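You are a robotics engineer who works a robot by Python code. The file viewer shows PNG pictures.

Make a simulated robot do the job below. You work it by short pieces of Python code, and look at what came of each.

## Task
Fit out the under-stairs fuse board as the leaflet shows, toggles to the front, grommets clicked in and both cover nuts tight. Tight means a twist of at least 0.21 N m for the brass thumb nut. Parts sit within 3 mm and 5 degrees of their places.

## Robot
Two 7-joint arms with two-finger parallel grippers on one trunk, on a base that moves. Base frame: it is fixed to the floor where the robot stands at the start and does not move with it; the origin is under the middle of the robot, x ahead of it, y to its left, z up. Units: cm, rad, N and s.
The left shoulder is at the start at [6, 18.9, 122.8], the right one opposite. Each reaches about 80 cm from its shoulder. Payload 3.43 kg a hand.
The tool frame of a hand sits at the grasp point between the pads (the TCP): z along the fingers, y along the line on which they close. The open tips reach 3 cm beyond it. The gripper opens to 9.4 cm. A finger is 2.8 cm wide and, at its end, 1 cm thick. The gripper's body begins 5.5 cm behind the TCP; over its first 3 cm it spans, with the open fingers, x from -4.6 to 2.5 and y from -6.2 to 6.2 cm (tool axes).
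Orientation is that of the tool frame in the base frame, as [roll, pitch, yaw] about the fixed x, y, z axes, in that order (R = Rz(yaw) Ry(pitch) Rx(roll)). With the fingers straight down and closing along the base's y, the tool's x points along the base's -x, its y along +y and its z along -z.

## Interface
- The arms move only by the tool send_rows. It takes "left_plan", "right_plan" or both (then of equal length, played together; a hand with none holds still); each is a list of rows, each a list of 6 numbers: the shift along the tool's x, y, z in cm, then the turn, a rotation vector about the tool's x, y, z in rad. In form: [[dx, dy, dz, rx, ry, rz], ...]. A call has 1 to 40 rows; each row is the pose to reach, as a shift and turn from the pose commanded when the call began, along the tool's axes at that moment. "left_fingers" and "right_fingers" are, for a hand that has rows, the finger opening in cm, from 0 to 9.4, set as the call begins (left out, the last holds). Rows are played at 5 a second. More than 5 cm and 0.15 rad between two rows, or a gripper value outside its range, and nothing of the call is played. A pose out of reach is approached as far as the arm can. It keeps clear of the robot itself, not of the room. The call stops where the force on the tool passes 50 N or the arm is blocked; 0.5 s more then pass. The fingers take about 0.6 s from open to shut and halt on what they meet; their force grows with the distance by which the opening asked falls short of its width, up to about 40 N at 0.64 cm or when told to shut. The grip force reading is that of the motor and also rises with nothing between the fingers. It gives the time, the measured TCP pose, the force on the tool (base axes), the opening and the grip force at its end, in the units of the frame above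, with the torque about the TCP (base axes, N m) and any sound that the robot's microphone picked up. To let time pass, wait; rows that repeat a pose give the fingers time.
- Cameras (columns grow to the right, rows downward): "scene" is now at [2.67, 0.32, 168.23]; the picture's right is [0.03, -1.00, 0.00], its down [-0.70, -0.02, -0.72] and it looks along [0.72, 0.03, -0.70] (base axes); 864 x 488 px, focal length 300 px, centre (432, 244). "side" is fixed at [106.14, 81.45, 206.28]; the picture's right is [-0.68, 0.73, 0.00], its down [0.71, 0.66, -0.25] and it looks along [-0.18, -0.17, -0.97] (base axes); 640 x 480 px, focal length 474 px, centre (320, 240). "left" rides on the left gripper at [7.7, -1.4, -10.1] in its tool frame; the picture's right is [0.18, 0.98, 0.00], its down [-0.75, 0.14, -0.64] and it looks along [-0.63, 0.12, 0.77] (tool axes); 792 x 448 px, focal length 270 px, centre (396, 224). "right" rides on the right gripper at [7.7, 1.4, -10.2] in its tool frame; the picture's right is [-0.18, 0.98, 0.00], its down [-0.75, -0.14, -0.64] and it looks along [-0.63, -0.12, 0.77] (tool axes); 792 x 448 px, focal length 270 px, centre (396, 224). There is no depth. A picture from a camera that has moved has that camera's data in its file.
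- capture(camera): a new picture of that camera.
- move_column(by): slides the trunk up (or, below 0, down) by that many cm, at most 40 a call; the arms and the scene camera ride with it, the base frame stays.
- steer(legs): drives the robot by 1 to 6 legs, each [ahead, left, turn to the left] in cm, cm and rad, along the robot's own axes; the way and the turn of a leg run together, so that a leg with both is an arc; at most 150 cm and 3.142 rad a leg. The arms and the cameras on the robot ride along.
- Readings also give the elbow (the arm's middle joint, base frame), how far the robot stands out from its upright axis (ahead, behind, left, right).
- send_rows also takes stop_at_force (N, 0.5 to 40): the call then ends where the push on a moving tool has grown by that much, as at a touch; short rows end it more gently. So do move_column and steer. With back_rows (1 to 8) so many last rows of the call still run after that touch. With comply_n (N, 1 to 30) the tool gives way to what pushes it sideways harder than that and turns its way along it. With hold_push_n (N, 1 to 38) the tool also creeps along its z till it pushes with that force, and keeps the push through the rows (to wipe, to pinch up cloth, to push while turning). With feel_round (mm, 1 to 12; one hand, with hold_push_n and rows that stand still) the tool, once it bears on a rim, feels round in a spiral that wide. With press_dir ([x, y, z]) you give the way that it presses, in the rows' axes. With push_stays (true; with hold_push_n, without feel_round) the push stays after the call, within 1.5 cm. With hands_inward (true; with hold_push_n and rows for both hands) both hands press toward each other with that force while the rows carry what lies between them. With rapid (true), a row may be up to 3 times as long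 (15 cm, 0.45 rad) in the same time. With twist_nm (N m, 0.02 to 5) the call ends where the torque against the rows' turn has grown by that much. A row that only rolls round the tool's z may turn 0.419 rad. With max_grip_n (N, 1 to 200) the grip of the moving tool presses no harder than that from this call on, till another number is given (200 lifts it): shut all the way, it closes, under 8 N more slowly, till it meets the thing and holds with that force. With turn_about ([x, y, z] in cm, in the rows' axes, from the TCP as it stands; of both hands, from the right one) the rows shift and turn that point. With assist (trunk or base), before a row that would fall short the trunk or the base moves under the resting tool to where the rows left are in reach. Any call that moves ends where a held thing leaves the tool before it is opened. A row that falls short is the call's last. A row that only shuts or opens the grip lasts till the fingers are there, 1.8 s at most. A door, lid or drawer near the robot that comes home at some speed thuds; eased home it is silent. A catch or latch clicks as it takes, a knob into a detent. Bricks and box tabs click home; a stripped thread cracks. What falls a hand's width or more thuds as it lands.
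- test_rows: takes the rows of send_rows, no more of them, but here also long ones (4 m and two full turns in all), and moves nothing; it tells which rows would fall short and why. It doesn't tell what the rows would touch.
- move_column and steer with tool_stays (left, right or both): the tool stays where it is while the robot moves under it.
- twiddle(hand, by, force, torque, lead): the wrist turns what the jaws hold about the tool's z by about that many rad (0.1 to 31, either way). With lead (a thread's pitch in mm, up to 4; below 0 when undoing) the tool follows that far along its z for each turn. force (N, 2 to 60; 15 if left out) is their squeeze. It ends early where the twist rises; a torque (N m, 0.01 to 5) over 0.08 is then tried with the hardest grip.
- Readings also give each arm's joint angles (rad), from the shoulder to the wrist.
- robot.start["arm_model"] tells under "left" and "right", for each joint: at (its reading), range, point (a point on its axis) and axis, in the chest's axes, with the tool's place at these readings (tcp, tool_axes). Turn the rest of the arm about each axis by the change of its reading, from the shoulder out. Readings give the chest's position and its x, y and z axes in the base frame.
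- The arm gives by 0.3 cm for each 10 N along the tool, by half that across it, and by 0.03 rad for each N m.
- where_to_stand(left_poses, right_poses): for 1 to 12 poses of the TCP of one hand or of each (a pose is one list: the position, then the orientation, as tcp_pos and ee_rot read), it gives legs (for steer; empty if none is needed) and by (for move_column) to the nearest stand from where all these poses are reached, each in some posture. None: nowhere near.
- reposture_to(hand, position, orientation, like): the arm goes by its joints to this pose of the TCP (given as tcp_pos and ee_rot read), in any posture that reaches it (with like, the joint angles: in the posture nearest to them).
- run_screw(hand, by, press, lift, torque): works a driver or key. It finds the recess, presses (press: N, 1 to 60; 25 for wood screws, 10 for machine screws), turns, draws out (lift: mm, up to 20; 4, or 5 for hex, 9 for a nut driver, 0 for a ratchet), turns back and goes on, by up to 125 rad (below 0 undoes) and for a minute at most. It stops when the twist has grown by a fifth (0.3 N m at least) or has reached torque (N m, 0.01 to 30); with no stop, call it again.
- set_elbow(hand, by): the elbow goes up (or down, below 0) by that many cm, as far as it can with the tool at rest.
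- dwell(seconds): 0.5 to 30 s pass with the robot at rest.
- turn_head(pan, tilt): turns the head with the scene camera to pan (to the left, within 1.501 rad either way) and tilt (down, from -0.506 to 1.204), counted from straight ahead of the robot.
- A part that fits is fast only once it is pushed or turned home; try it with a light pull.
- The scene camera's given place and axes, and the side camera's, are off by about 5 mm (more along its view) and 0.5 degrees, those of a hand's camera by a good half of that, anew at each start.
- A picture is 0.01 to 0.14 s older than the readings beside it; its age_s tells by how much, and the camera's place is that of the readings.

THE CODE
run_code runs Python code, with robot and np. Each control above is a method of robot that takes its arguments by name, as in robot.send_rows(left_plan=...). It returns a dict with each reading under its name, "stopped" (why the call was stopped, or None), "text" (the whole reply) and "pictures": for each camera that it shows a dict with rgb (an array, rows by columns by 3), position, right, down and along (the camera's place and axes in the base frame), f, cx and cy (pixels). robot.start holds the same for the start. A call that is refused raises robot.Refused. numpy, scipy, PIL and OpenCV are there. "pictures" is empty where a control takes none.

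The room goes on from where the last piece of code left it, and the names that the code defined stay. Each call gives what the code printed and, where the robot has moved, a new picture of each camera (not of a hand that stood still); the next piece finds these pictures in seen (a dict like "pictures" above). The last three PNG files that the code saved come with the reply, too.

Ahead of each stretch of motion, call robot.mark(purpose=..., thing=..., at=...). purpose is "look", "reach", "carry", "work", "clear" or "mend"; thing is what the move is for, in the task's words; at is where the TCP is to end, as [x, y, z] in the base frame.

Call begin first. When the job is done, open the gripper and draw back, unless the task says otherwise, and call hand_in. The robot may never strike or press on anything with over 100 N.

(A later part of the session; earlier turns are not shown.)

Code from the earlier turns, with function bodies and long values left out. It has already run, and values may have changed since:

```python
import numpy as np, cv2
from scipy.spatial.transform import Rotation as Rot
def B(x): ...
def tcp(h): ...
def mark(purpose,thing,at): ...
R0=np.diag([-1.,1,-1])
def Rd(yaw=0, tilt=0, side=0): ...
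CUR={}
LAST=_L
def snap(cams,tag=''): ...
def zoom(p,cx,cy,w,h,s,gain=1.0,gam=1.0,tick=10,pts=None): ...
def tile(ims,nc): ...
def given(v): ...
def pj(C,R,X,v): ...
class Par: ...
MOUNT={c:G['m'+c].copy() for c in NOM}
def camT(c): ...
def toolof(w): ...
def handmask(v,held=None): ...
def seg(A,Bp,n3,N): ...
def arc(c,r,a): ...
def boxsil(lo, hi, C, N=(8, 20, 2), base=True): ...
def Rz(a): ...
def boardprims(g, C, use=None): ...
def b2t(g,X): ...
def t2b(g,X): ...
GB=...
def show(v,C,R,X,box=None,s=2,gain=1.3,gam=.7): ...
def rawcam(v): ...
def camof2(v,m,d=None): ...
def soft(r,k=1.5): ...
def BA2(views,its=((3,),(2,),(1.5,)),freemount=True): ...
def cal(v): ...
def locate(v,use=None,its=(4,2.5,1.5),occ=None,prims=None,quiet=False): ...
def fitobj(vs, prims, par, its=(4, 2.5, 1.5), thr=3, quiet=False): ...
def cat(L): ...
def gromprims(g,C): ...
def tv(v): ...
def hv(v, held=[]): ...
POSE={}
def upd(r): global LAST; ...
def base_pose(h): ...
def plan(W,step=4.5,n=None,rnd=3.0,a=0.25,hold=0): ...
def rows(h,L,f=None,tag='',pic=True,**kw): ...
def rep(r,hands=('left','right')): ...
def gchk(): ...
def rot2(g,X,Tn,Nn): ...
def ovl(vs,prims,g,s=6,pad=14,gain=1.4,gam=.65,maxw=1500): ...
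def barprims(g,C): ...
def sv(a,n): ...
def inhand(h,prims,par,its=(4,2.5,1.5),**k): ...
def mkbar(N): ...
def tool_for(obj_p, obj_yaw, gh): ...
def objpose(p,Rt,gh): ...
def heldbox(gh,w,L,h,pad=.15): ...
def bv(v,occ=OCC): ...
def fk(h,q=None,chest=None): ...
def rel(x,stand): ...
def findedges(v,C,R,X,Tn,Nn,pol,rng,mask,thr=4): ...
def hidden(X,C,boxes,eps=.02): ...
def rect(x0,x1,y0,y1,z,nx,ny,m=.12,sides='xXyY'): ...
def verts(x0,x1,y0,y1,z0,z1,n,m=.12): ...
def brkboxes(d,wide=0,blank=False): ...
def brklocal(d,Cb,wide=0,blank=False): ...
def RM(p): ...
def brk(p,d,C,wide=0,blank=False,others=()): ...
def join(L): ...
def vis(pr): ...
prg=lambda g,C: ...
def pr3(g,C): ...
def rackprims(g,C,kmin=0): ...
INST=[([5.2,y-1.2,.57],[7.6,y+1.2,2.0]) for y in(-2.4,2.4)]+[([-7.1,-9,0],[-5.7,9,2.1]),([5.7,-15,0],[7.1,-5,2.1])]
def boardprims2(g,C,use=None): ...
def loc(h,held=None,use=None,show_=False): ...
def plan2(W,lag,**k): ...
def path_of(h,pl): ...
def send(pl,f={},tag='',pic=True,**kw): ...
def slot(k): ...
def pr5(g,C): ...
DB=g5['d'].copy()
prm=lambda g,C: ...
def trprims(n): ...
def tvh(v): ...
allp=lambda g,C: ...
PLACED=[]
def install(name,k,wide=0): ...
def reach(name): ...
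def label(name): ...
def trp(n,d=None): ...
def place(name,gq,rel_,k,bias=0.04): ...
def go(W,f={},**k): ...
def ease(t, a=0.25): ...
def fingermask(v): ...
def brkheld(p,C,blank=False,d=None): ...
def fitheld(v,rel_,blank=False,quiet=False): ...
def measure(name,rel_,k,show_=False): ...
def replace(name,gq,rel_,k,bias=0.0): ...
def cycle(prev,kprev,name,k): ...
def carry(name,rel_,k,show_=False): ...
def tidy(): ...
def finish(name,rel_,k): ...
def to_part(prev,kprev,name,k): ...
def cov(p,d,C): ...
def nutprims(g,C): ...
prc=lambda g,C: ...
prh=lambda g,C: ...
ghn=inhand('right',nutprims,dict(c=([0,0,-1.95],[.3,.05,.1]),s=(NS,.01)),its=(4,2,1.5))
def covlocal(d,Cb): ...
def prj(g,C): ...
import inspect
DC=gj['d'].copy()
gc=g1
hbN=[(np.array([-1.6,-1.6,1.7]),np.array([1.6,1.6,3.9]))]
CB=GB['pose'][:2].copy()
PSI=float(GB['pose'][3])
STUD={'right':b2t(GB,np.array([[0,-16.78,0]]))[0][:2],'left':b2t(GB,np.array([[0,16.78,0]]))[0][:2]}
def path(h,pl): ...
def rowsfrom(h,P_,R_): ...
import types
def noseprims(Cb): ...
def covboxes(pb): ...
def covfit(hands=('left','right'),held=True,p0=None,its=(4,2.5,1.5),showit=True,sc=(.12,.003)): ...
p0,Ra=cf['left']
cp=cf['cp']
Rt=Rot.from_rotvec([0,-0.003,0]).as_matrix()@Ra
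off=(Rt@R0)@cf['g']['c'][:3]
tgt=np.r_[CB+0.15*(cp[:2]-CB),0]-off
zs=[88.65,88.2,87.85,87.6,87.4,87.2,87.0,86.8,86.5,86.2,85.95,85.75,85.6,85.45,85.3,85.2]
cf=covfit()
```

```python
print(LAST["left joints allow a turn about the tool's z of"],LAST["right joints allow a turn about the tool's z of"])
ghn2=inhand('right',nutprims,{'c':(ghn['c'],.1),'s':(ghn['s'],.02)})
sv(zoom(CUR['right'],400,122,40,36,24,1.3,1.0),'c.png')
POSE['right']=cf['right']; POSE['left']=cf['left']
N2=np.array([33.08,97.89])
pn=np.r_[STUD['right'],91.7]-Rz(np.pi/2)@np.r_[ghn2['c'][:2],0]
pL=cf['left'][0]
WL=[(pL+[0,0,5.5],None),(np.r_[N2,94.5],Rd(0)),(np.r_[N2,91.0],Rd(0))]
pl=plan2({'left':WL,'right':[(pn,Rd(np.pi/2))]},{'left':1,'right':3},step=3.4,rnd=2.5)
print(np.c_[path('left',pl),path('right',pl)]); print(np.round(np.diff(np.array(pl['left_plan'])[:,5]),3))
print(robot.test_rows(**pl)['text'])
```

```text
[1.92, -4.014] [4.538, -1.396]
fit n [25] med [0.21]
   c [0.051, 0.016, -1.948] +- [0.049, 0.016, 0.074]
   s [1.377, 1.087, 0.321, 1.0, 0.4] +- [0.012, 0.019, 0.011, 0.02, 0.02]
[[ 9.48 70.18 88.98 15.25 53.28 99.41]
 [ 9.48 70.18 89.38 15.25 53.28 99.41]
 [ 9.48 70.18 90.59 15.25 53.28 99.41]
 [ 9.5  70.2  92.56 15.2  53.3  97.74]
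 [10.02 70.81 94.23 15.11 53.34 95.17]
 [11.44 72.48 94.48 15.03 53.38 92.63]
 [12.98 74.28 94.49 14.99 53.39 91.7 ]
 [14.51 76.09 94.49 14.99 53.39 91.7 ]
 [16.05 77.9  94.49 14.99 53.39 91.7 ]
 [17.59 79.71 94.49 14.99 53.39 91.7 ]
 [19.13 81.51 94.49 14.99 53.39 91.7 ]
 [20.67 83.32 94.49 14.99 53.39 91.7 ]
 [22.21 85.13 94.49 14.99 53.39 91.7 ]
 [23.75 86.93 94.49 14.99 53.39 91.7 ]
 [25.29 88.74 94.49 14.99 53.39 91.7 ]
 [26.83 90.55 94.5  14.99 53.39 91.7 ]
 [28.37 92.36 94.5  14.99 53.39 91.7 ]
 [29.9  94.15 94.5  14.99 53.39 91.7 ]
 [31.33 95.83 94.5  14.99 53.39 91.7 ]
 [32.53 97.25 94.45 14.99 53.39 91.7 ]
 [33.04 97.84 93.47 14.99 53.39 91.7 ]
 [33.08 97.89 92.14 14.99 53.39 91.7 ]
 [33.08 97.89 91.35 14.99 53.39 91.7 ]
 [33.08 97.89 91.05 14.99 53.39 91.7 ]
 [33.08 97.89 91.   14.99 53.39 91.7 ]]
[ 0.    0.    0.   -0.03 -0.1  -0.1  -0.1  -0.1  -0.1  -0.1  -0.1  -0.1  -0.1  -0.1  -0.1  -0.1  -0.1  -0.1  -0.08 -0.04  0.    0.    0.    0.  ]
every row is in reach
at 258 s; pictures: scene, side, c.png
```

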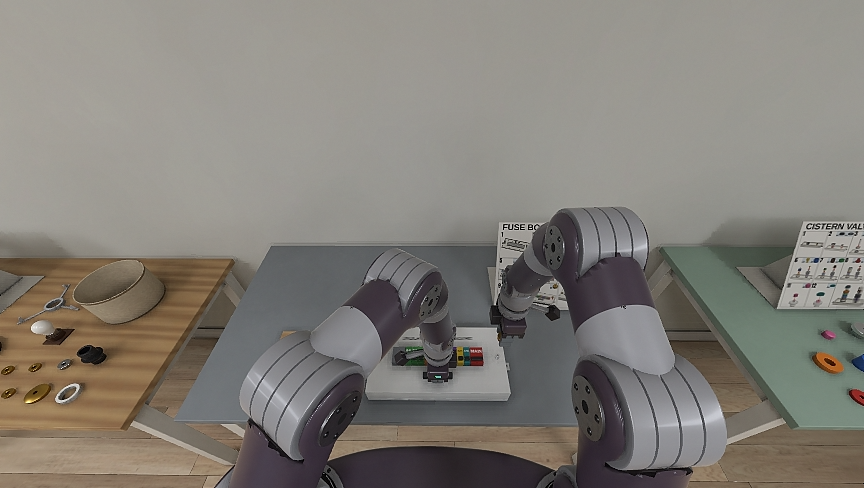

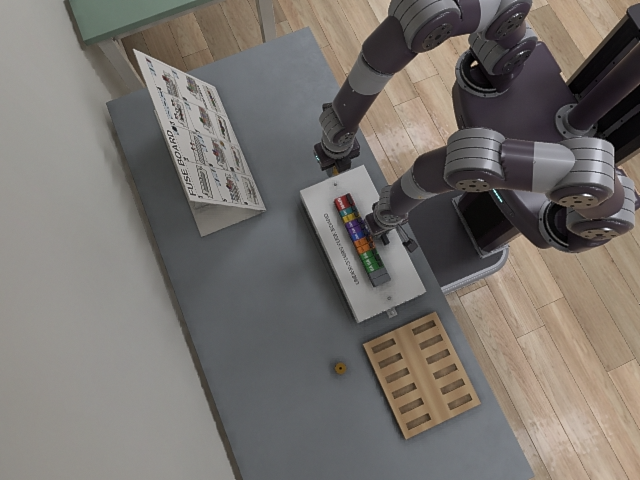

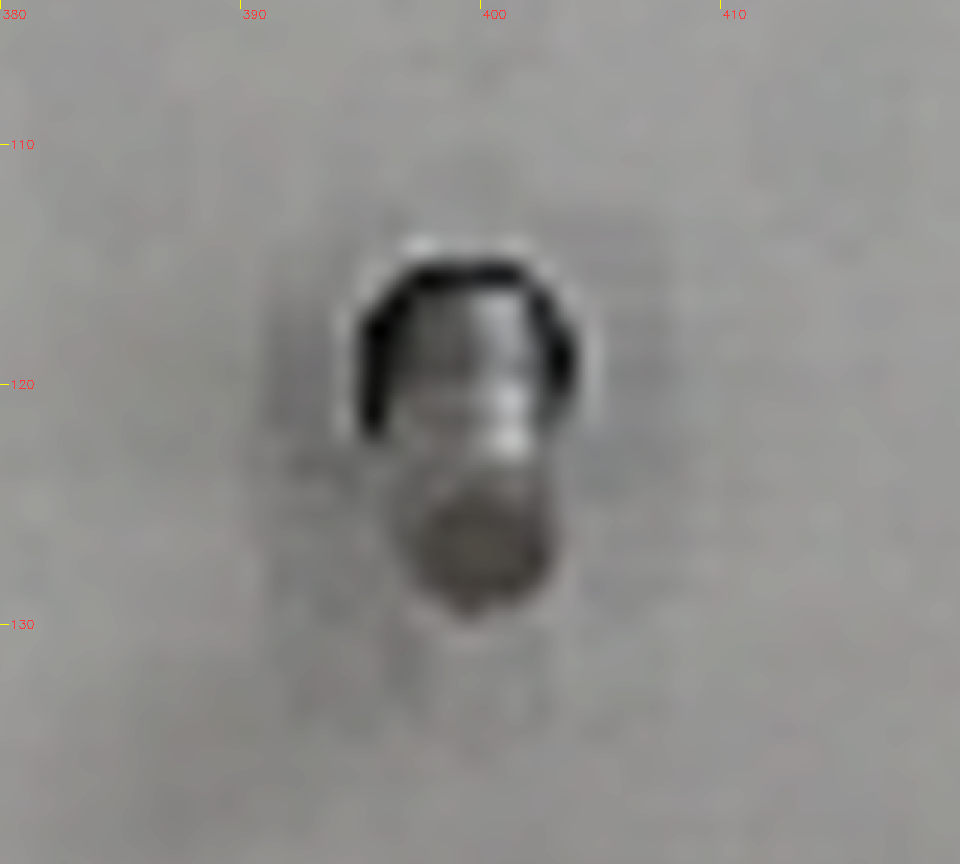

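```python
a=plan({'left':WL},step=3.6,rnd=2.5)['left_plan']; a=[[0.]*6]*2+a
b=plan({'right':[(pn,Rd(np.pi/2))]},n=9)['right_plan']; b=[[0.]*6]*5+b; b+= [b[-1]]*(len(a)-len(b))
pl={'left_plan':a,'right_plan':b}
t_=robot.test_rows(**pl)['text']; assert t_.startswith('every'),t_
mark('reach','second brass thumb nut',np.r_[N2,91.0])
r=send(pl,{'left':2.5},tag='n2h')
cf=covfit(hands=('right',),held=False,p0=np.r_[CB,85.6,PSI,0,0])
```

```text
t 264.1 stopped: None
left p [32.94 97.9  91.24] rpy [0.001, -0.001, -0.004] F [-0.01 -0.22  0.  ] M [ 0.   -0.01 -0.02] w 2.46 g 0.1 elb [  9.76  94.32 126.72]
right p [14.98 53.61 91.76] rpy [0.001, 0.003, 1.572] F [ 1.14 -0.38 -0.3 ] M [ 0.01  0.   -0.01] w 2.67 g 40.3 elb [  4.4   53.02 137.76]
n {'right': (13, 48)} med [0.18]
   right [0.134, -0.018, 0.005, -0.0, -0.001, -0.001]
   c [14.986, 70.224, 85.677, 0.001, 0.001, 0.002]
   d [18.974, 9.507, 4.218, 2.389, 12.689, 16.785, 0.33, -6.155, -4.822, 3.919, 1.841]
cover in board frame [0.068, 0.001, 5.116] dyaw -0.0028 roll,pitch [0.0005, 0.0016] z 85.677
right tool [15.017, 53.547, 91.734] [0.0008, 0.0021, 1.5723] read [14.98 53.61 91.76]
at 264 s; pictures: scene, right, left, side, a.png
```

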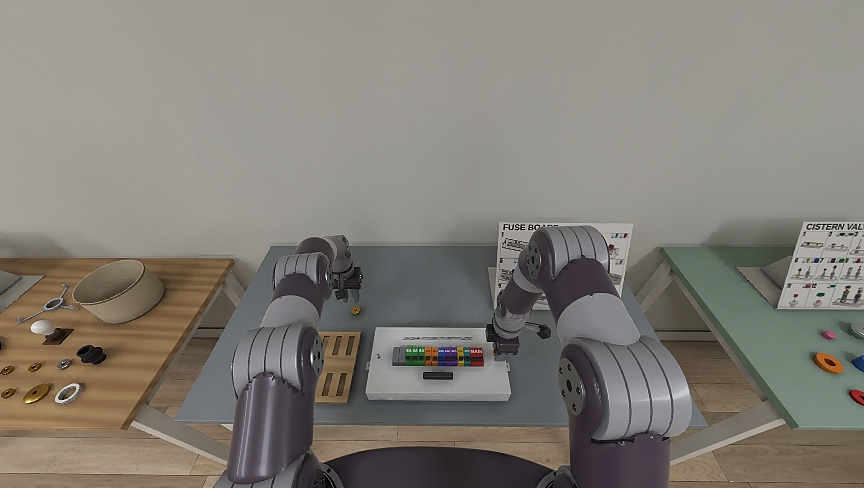

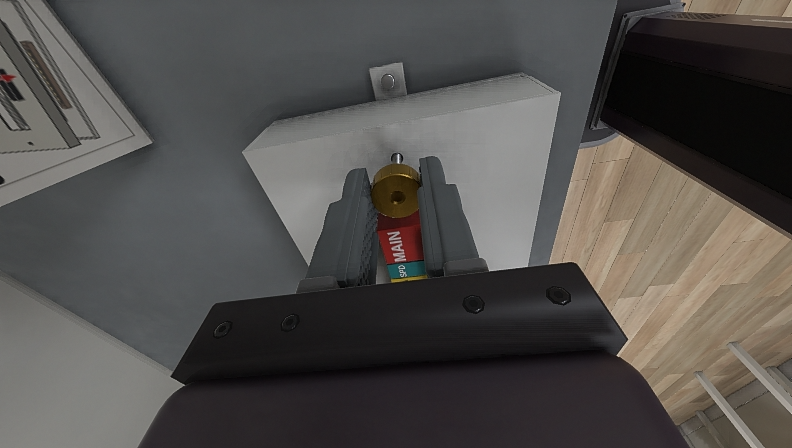

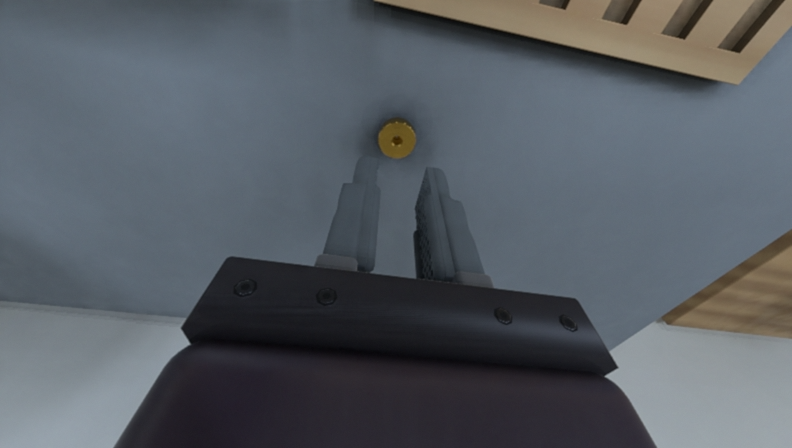

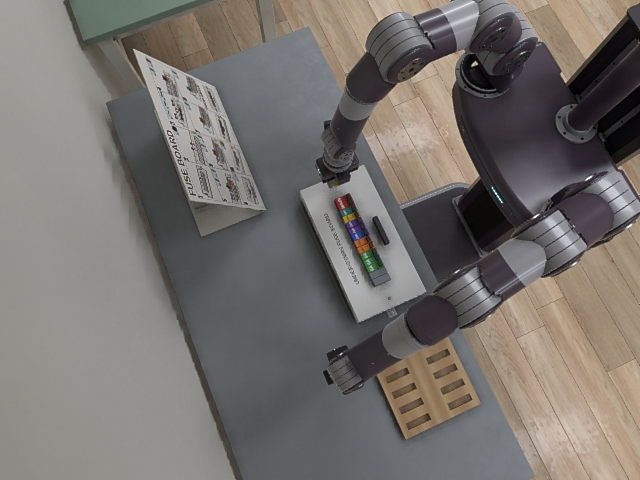

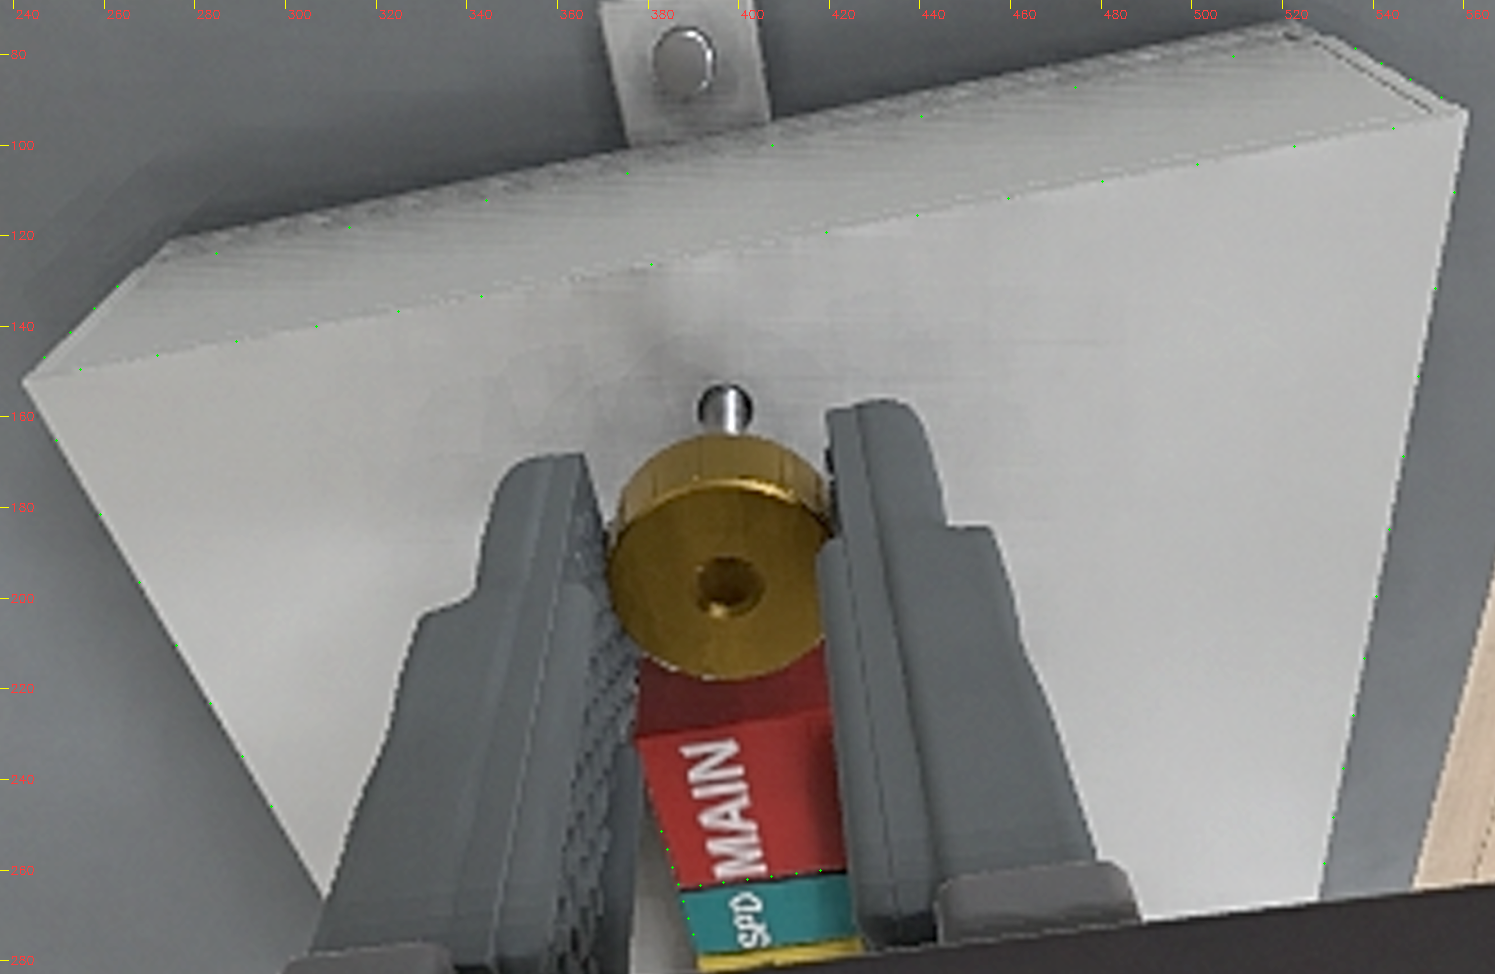

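```python
def holeprims(g,C):
    x,y,z=g['c']; return cat([(arc([x,y,z],g['r'][0],np.arange(24)*np.pi/12),0)])
v=CUR['right']; vv=hv(v,hbN[:0])
m=np.zeros_like(vv[3]); m[162:,:]=1
gh_=fitobj([(v,vv[1],vv[2],m)],holeprims,{'c':([-.1,0,85.66-91.735],[.3,.3,.02]),'r':([.37],[.03])},its=(2,1.5,1.2))
ghn3=inhand('right',nutprims,{'c':(ghn['c'],.1),'s':(ghn['s'],.02)})
i1=ovl([vv],holeprims,gh_,s=20,pad=10)[0]
# second nut, seen from the left hand
v=CUR['left']; gn2=fitobj([tv(v)],nutprims,{'c':([*N2,81.7],[.5,.5,.03]),'s':(ghn['s'],.02)})
print('left tool by camera',toolof(cal(v))[0],'read',tcp('left')[0])
i2=ovl([tv(v)],nutprims,gn2,s=10)[0]
sv(tile([i1,i2],2),'a.png')
```

```text
fit n [15] med [0.07]
   c [-0.081, 0.03, -6.075] +- [0.022, 0.013, 0.02]
   r [0.393] +- [0.011]
fit n [24] med [0.13]
   c [0.069, 0.001, -1.927] +- [0.049, 0.017, 0.074]
   s [1.384, 1.089, 0.3, 1.0, 0.4] +- [0.012, 0.019, 0.014, 0.02, 0.02]
fit n [49] med [0.17]
   c [33.124, 97.912, 81.702] +- [0.016, 0.01, 0.03]
   s [1.396, 1.087, 0.311, 1.0, 0.4] +- [0.008, 0.019, 0.013, 0.02, 0.02]
left tool by camera [32.9  97.91 91.23] read [32.94 97.9  91.24]
at 264 s; pictures: a.png
```

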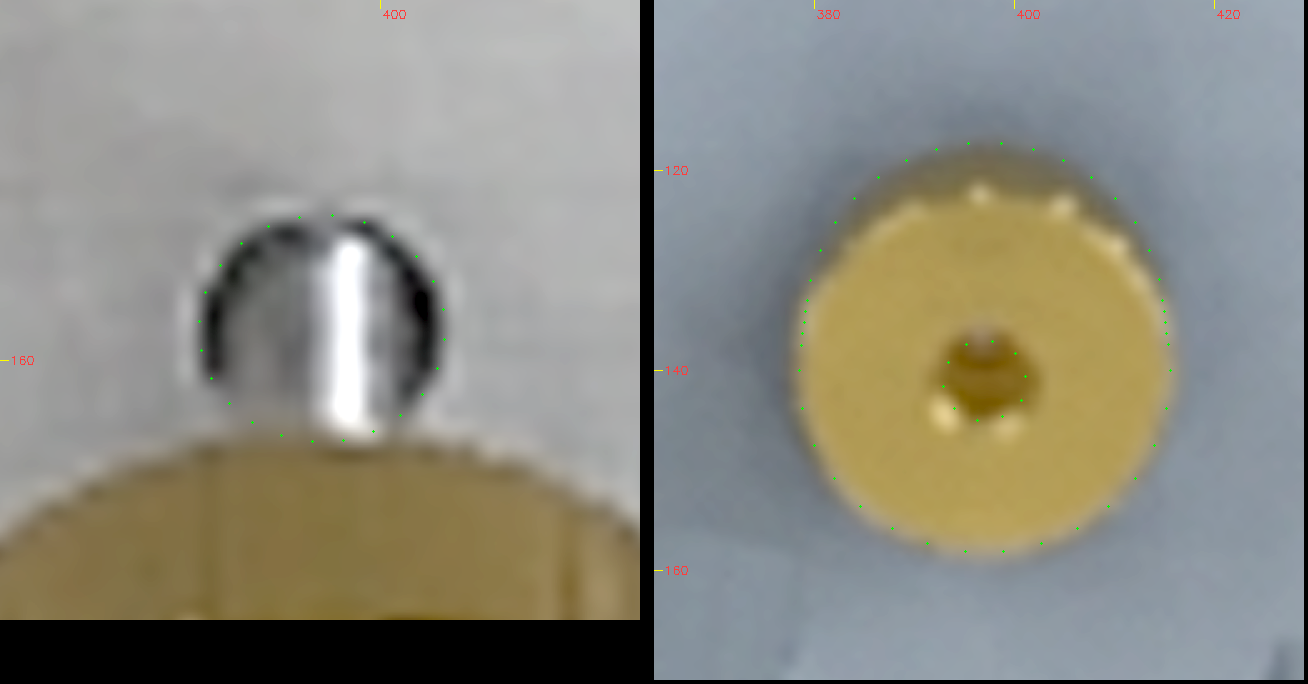

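```python
POSE['right']=cf['right']; p0,Ra=cf['right']; Rn=Rd(np.pi/2)
xy=p0[:2]+[-0.02,-0.13]
zs=[91.4,91.1,90.9,90.7,90.5,90.3,90.1,89.9,89.7,89.5,89.3,89.15]
mark('carry','brass thumb nut',np.r_[xy,89.8])
r=rows('right',[(np.r_[xy,z],Rn) for z in zs],stop_at_force=5,tag='n1d')
cf=covfit(hands=('right',),held=False,p0=np.r_[CB,85.66,PSI,0,0])
ghn3=inhand('right',nutprims,{'c':(ghn['c'],.1),'s':(ghn['s'],.02)})
```

```text
t 266.5 stopped: stopped in row 10 (right hand): the force on the tool changed by as much as was asked; the commanded pose now lies on the row's line, as far along as the tool got
right p [15.02 53.25 90.01] rpy [0.005, -0.005, 1.571] F [ 0.16 -1.13  0.2 ] M [0.01 0.03 0.02] w 2.66 g 39.6 elb [  5.5   52.82 136.16]
n {'right': (3, 49)} med [0.16]
   right [0.106, 0.011, 0.023, 0.0, -0.001, -0.001]
   c [14.963, 70.159, 85.725, 0.001, 0.0, 0.001]
   d [18.971, 9.506, 4.237, 2.389, 12.699, 16.785, 0.33, -6.155, -4.822, 3.919, 1.841]
cover in board frame [0.044, -0.064, 5.164] dyaw -0.0027 roll,pitch [0.0003, 0.0011] z 85.725
right tool [14.991, 53.282, 89.948] [0.0029, -0.0051, 1.5705] read [15.02 53.25 90.01]
fit n [24] med [0.12]
   c [0.05, 0.003, -1.963] +- [0.049, 0.018, 0.074]
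   s [1.375, 1.086, 0.31, 1.0, 0.4] +- [0.012, 0.019, 0.013, 0.02, 0.02]
at 266 s; pictures: scene, right, side, a.png
```

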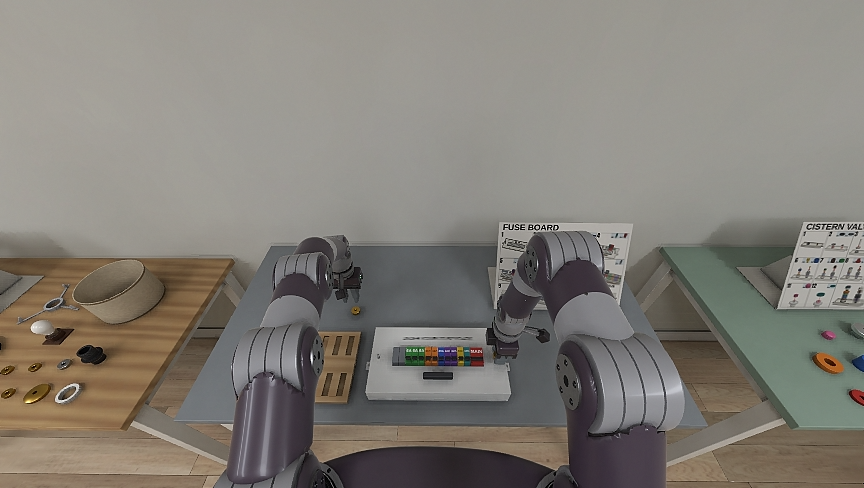

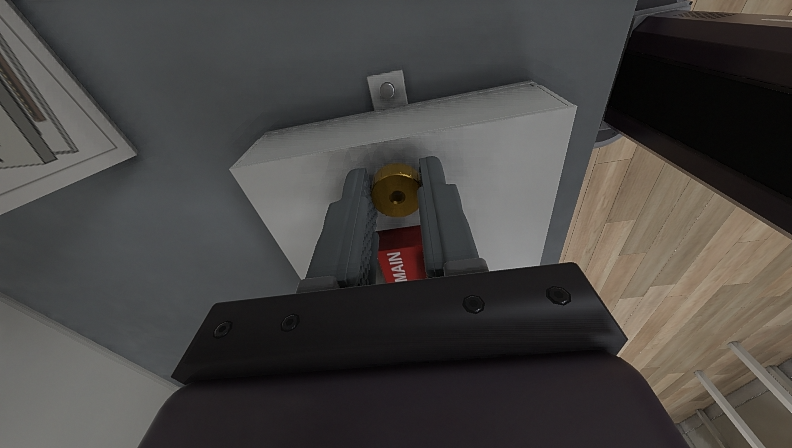

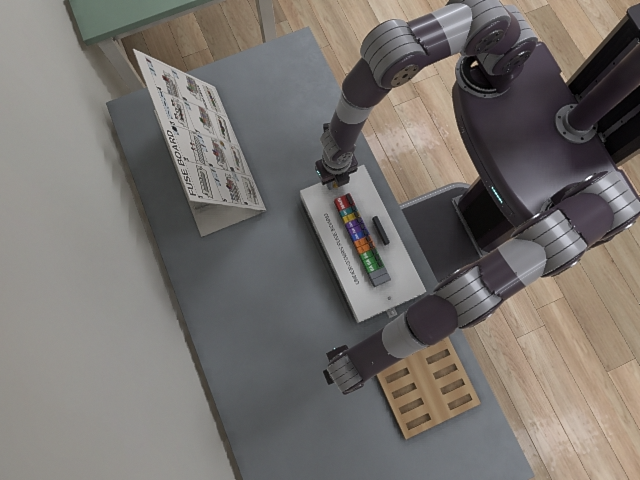

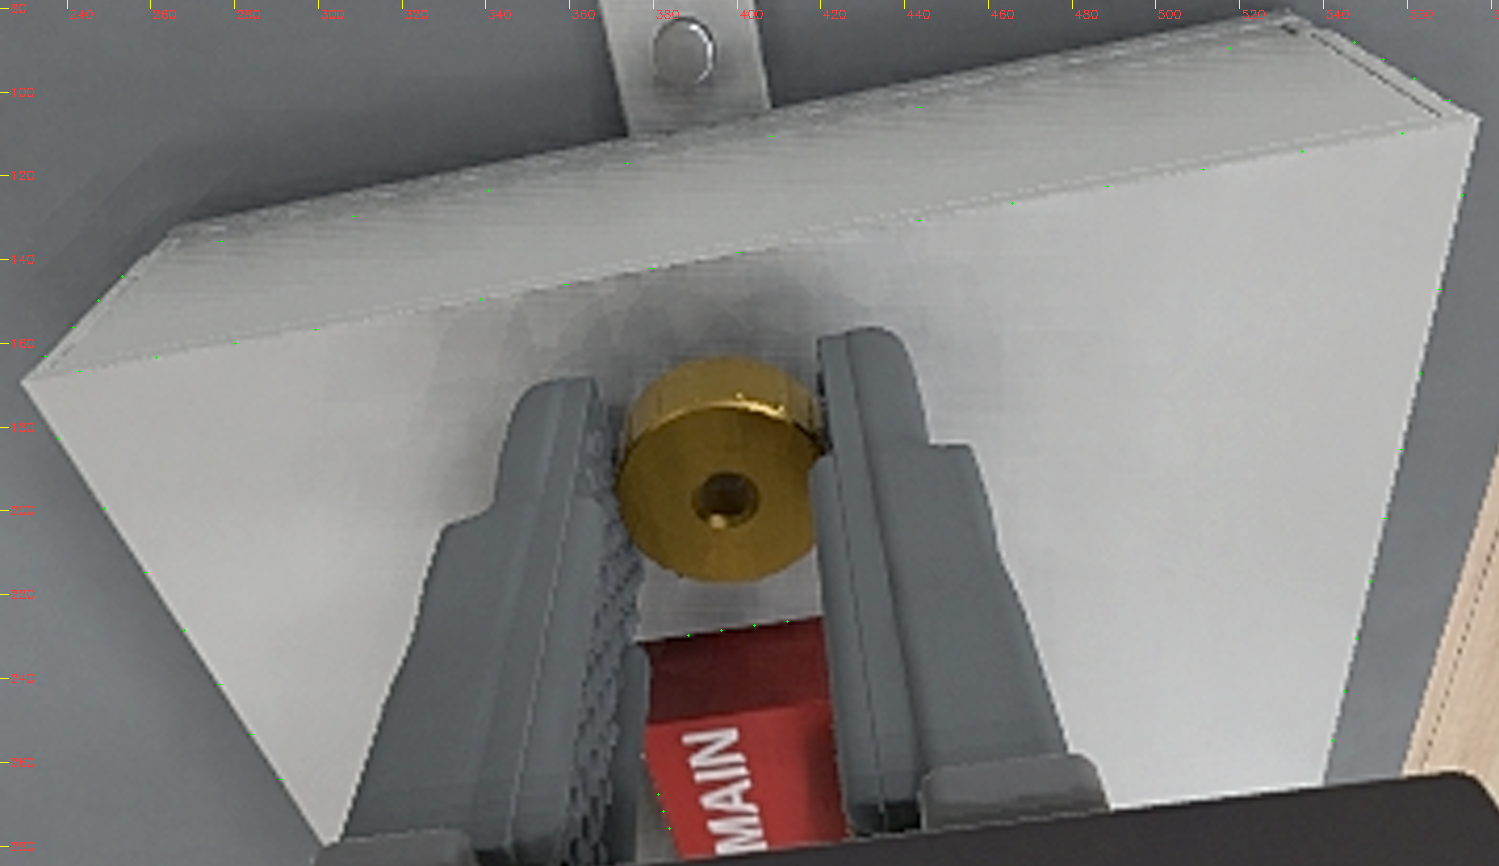

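```python
NSs=np.array([1.385,1.09,.3,1.,.4])
def nutgap(h,side,showit=True,gap0=.5):
    v=CUR[h]; C,R=given(cal(v)); s=-1 if side=='right' else 1
    def prims(g,C):
        c=g['c']; hole=c[:3]+RM(c)@[0,s*DC[5],0]; top_=hole+[g['o'][0],g['o'][1],1.73+g['gap'][0]]
        A=cov(c,DC,C); box=[(top_-[1.4,1.4,1.75],top_+[1.4,1.4,0]),(np.r_[CB-[2.3,12.6],85],np.r_[CB+[2.3,12.6],87.4])]
        A=(*A[:3],np.where(hidden(A[0],C,box,-.05),9,A[3]))
        return join([A,nutprims({'c':top_,'s':NSs},C)])
    vw=(v,C,R,handmask(v,[]))
    g=fitobj([vw],prims,{'c':(np.r_[CB+[-.03,0],85.68,PSI,0,0],[.25,.25,.15,.005,.004,.004]),'gap':([gap0],[.5]),'o':([0,0],[.03,.03])},its=(5,3,2,1.5),quiet=True)
    print('gap',np.round(g['gap'],3),'o',np.round(g['o'],3),'cover',np.round(g['c'],3).tolist(),'tool',toolof(cal(v))[0])
    if showit: sv(tile([ovl([vw],vis(prims),g,s=4)[0],zoom(v,397,188,110,90,8,1.4,.8)],1),'a.png')
    return g
g0=nutgap('right','right',False)
mark('work','brass thumb nut',np.r_[STUD['right'],89.8])
r=upd(robot.twiddle(hand='right',by=6.28,torque=0.3,lead=1.0)); rep(r,['right']); print(r['text'])
snap(['right'],'tw1'); g1=nutgap('right','right',gap0=.4)
```

```text
gap [0.49] o [0.01 0.01] cover [14.827, 70.152, 85.684, 0.002, -0.0, 0.002] tool [14.87 53.27 89.92]
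t 283.8 stopped: None
  > fingers rolled: 6.283
  > strokes: 3
right p [14.93 53.47 89.85] rpy [-0.005, 0.009, -1.578] F [0.64 1.04 0.7 ] M [-0.01 -0.01 -0.04] w 4.22 g 0.1 elb [  5.09  52.89 135.95]
time: 283.8
left_tcp_pos: [104.41, 87.01, 91.25]
left_ee_rot: [3.141, 0.001, 2.729]
left_contact_force: [-0.1, -0.4, 0.6]
left_mean force: [-0.06, 0.04, -0.05]
left_wrist_torque: [0.01, 0.01, 0.02]
left_width: 2.46
left_finger_force: 0.1
left_joint angles: [0.173, 1.267, 0.225, 0.771, 0.002, 0.873, -0.162]
left_elbow: [81.71, 92.95, 126.72]
right_tcp_pos: [70.22, 53.41, 89.85]
right_ee_rot: [-3.137, -0.009, 1.155]
right_contact_force: [1.0, 0.7, 0.7]
right_mean force: [-0.18, 0.04, -0.09]
right_wrist_torque: [-0.01, -0.01, -0.04]
right_width: 4.22
right_finger_force: 0.1
right_joint angles: [-0.061, 0.73, 0.613, 1.567, 0.038, 0.234, 1.583]
right_elbow: [60.95, 56.79, 135.95]
trunk travel left (down, up): [-81.2, 17.8]
robot x, y, heading: [38.04, 86.22, -0.423]
stands out: [64.4, 26.1, 33.1, 26.2]
chest position: [38.53, 85.82, 124.01]
chest axes: [[0.9114, -0.4115, -0.0025], [0.4115, 0.9114, -0.0004], [0.0025, -0.0007, 1.0]]
head pan, tilt: [0.035, 0.771]
fingers rolled: 6.283
strokes: 3
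gap [0.33] o [0.03 0.04] cover [14.871, 70.077, 85.663, 0.001, -0.002, 0.001] tool [14.94 53.37 89.84]
at 284 s; pictures: scene, right, side, a.png
```

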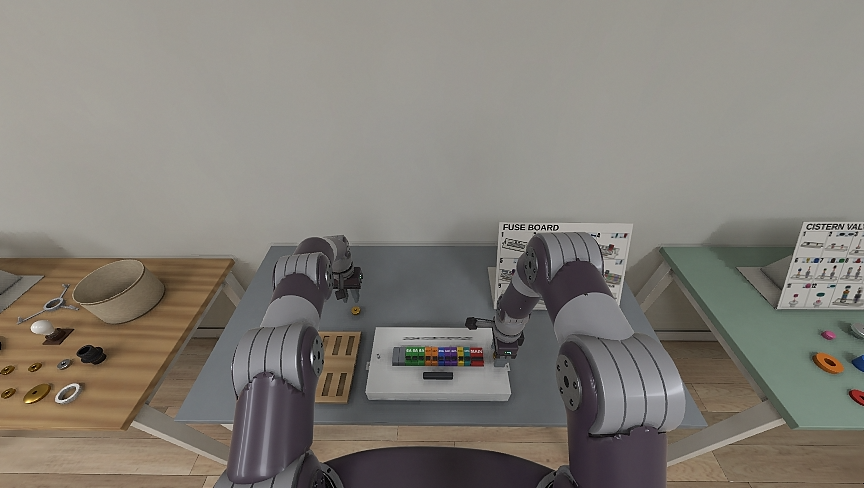

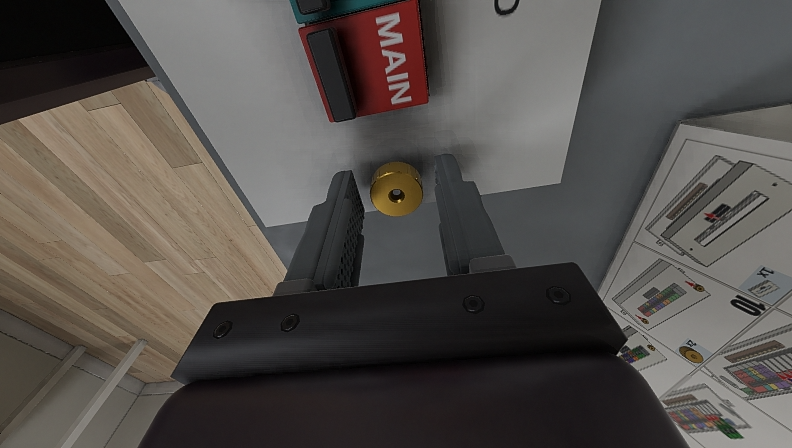

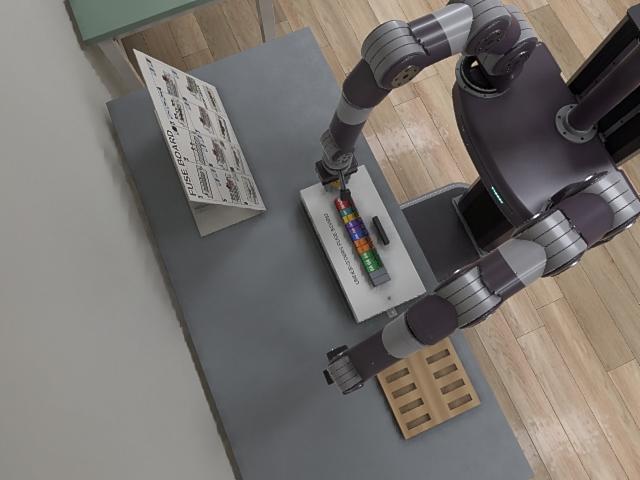

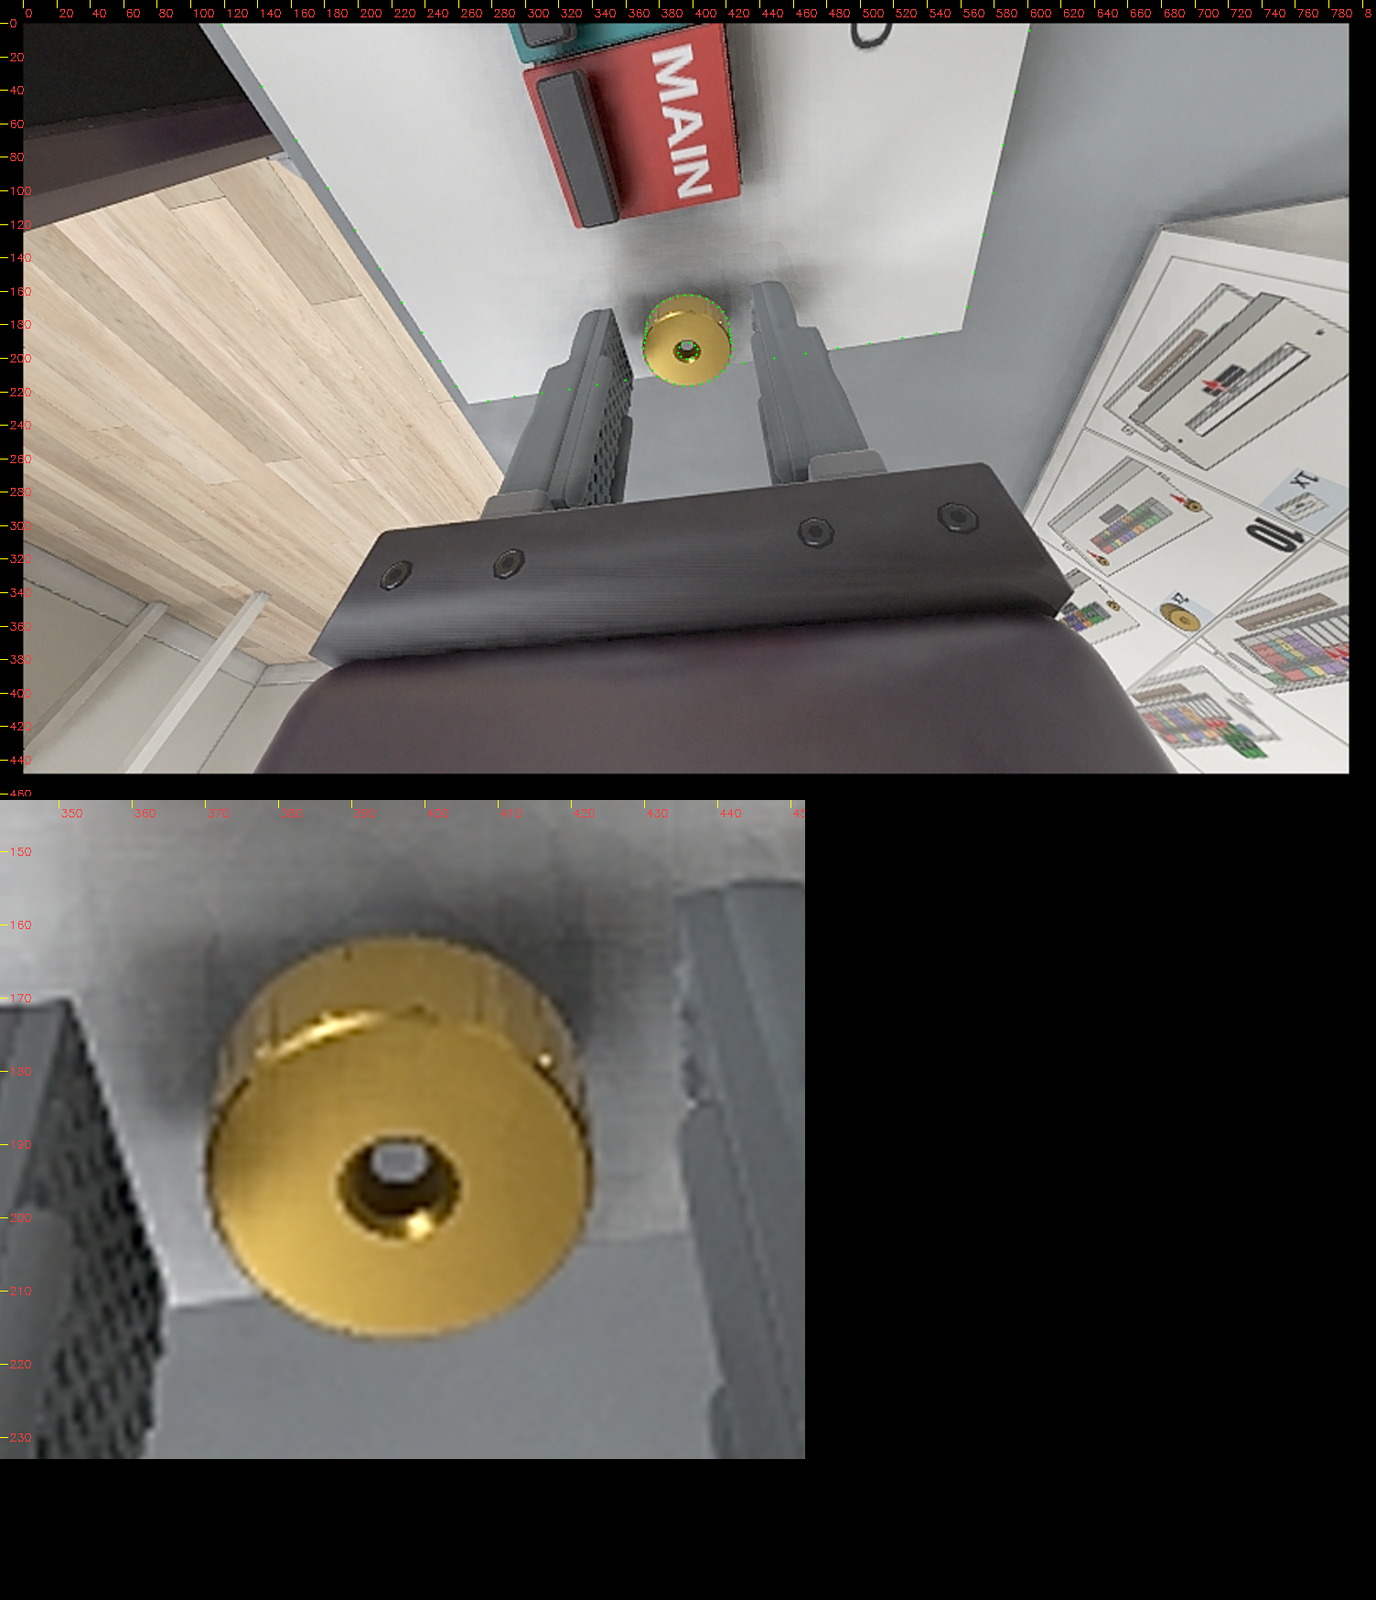

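```python
mark('work','brass thumb nut',np.r_[STUD['right'],89.5])
r=upd(robot.twiddle(hand='right',by=31,torque=0.3,lead=1.0)); rep(r,['right'])
snap(['right'],'tw2'); g2=nutgap('right','right',gap0=.05)
```

```text
t 344.7 stopped: None
  > fingers rolled: 16.755
  > strokes: 6
right p [14.9  53.47 89.78] rpy [-0.001, 0.008, -2.636] F [ 0.39 -0.16  0.7 ] M [-0.03  0.01  0.01] w 4.25 g 0.1 elb [  4.58  52.73 135.93]
gap [0.06] o [-0.01  0.02] cover [14.836, 70.147, 85.79, 0.002, -0.003, -0.002] tool [14.75 53.38 89.76]
at 345 s; pictures: scene, right, side, a.png
```

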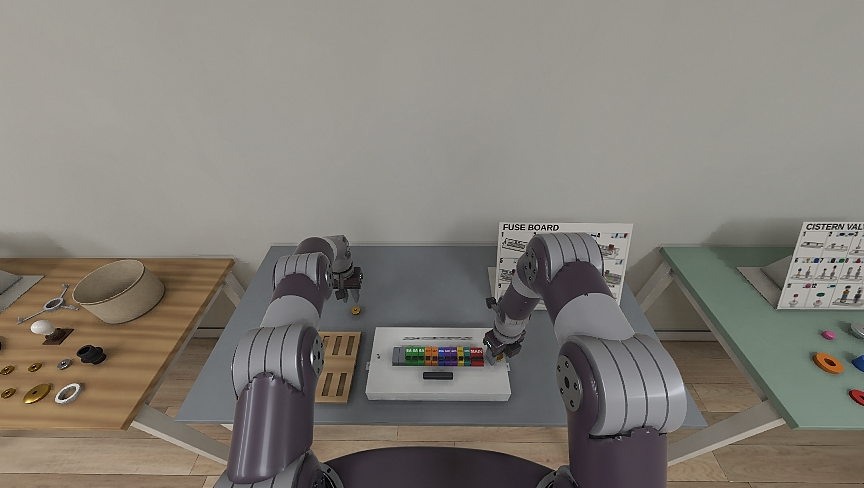

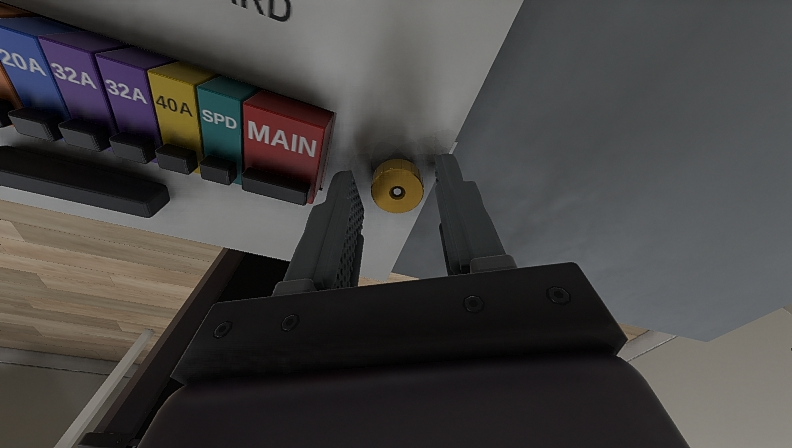

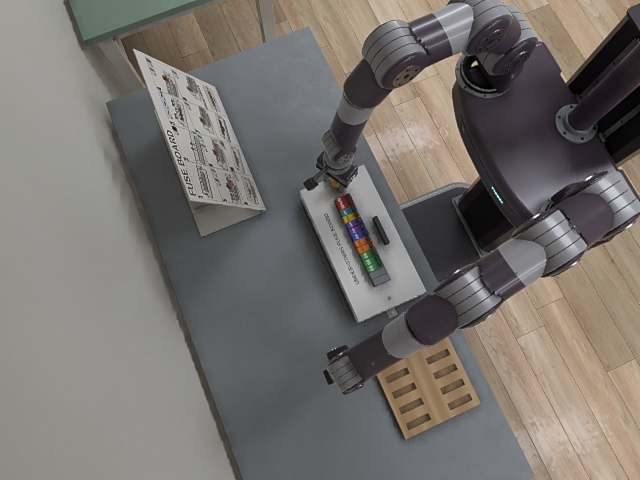

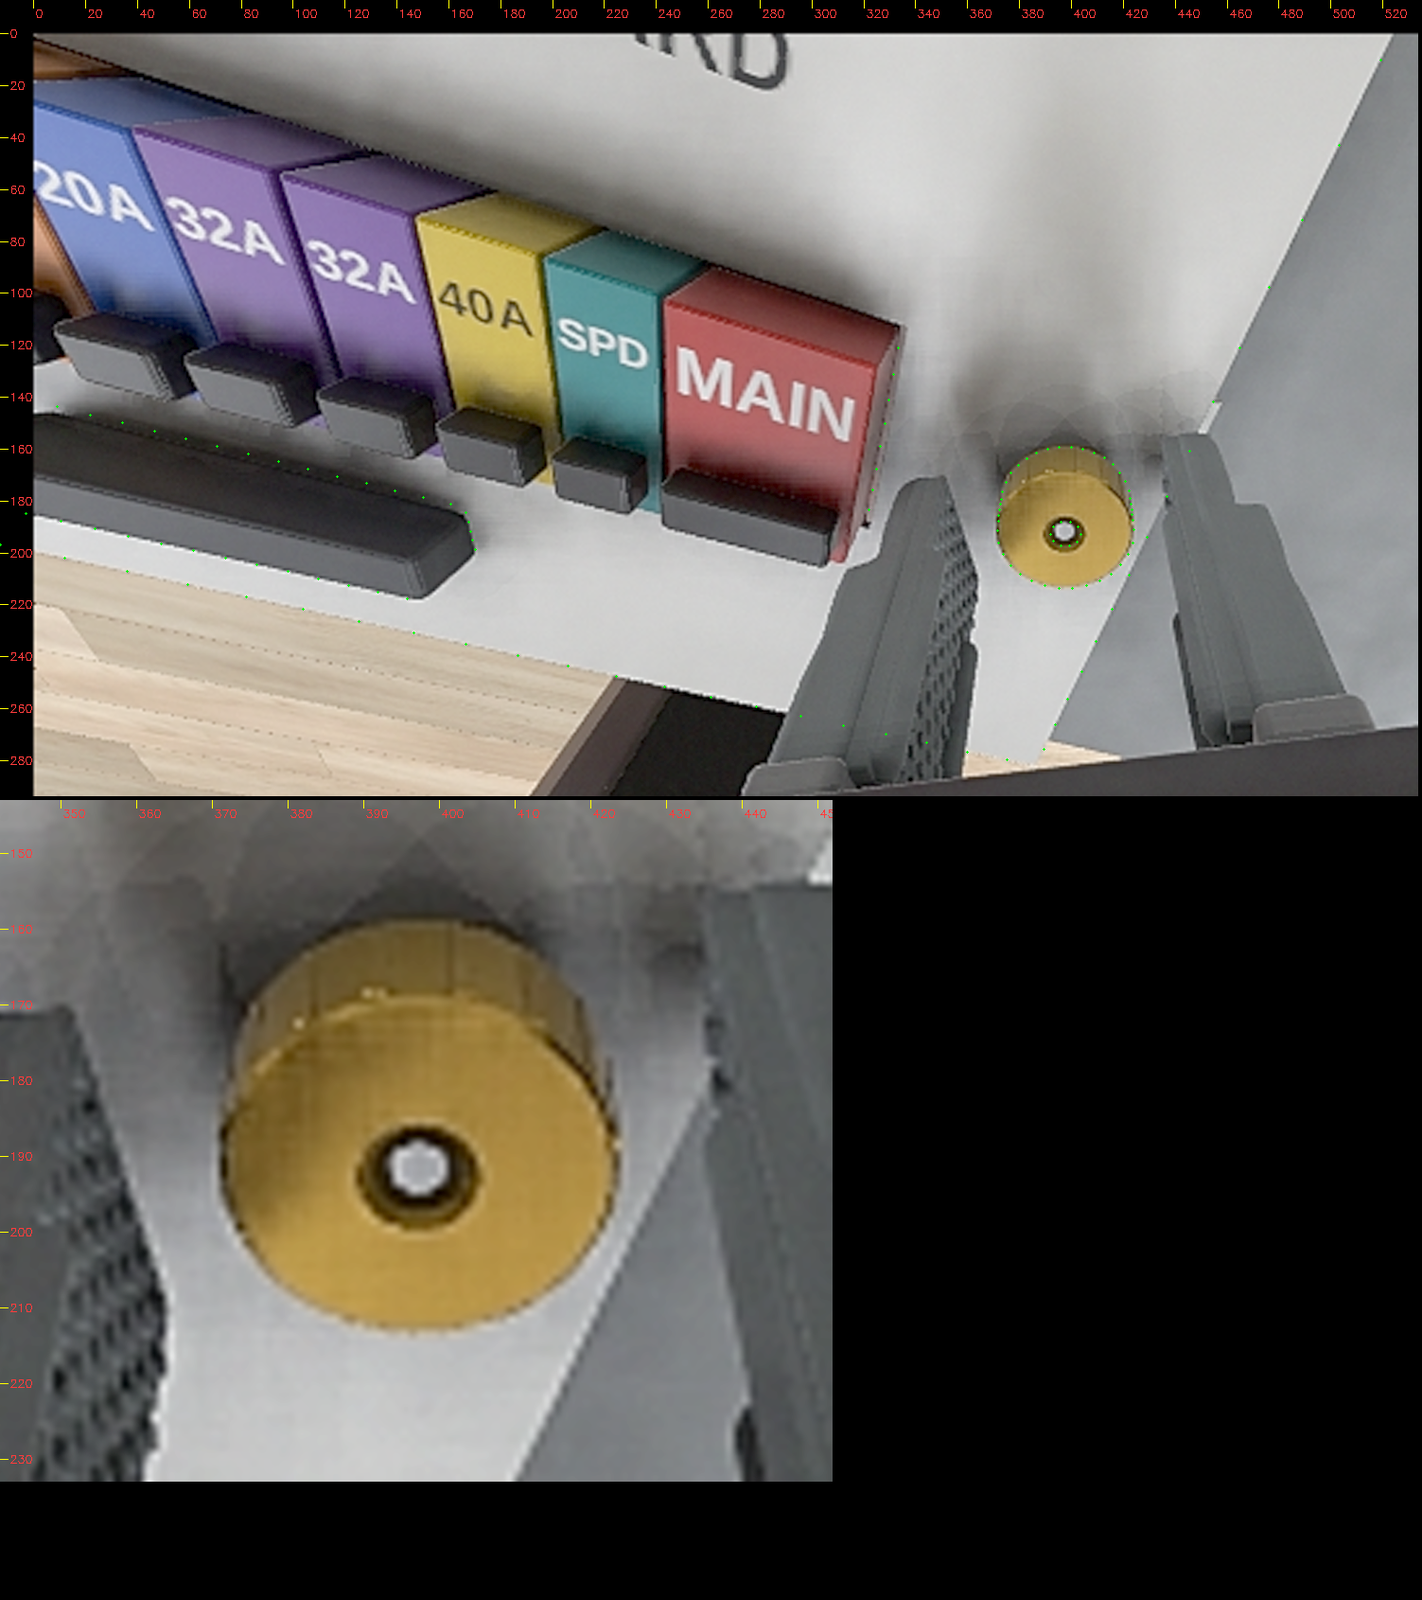

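```python
mark('work','brass thumb nut',np.r_[STUD['right'],89.7])
r=upd(robot.twiddle(hand='right',by=15,torque=0.3,lead=1.0)); rep(r,['right'])
snap(['right'],'tw3'); g3=nutgap('right','right',gap0=.0)
```

```text
t 404.1 stopped: the twist at the wrist rose to the torque asked for
  > fingers rolled: 11.397
  > strokes: 6
  > stopped: the twist at the wrist rose to the torque asked for
right p [14.9  53.62 89.87] rpy [0.014, -0.003, -1.525] F [ 0.73  0.32 -0.3 ] M [0.05 0.03 0.01] w 4.0 g 0.1 elb [  4.94  53.02 136.09]
gap [0.02] o [0.02 0.04] cover [14.896, 70.164, 85.639, 0.001, -0.002, -0.0] tool [14.9  53.54 89.91]
at 404 s; pictures: scene, right, side, a.png
```

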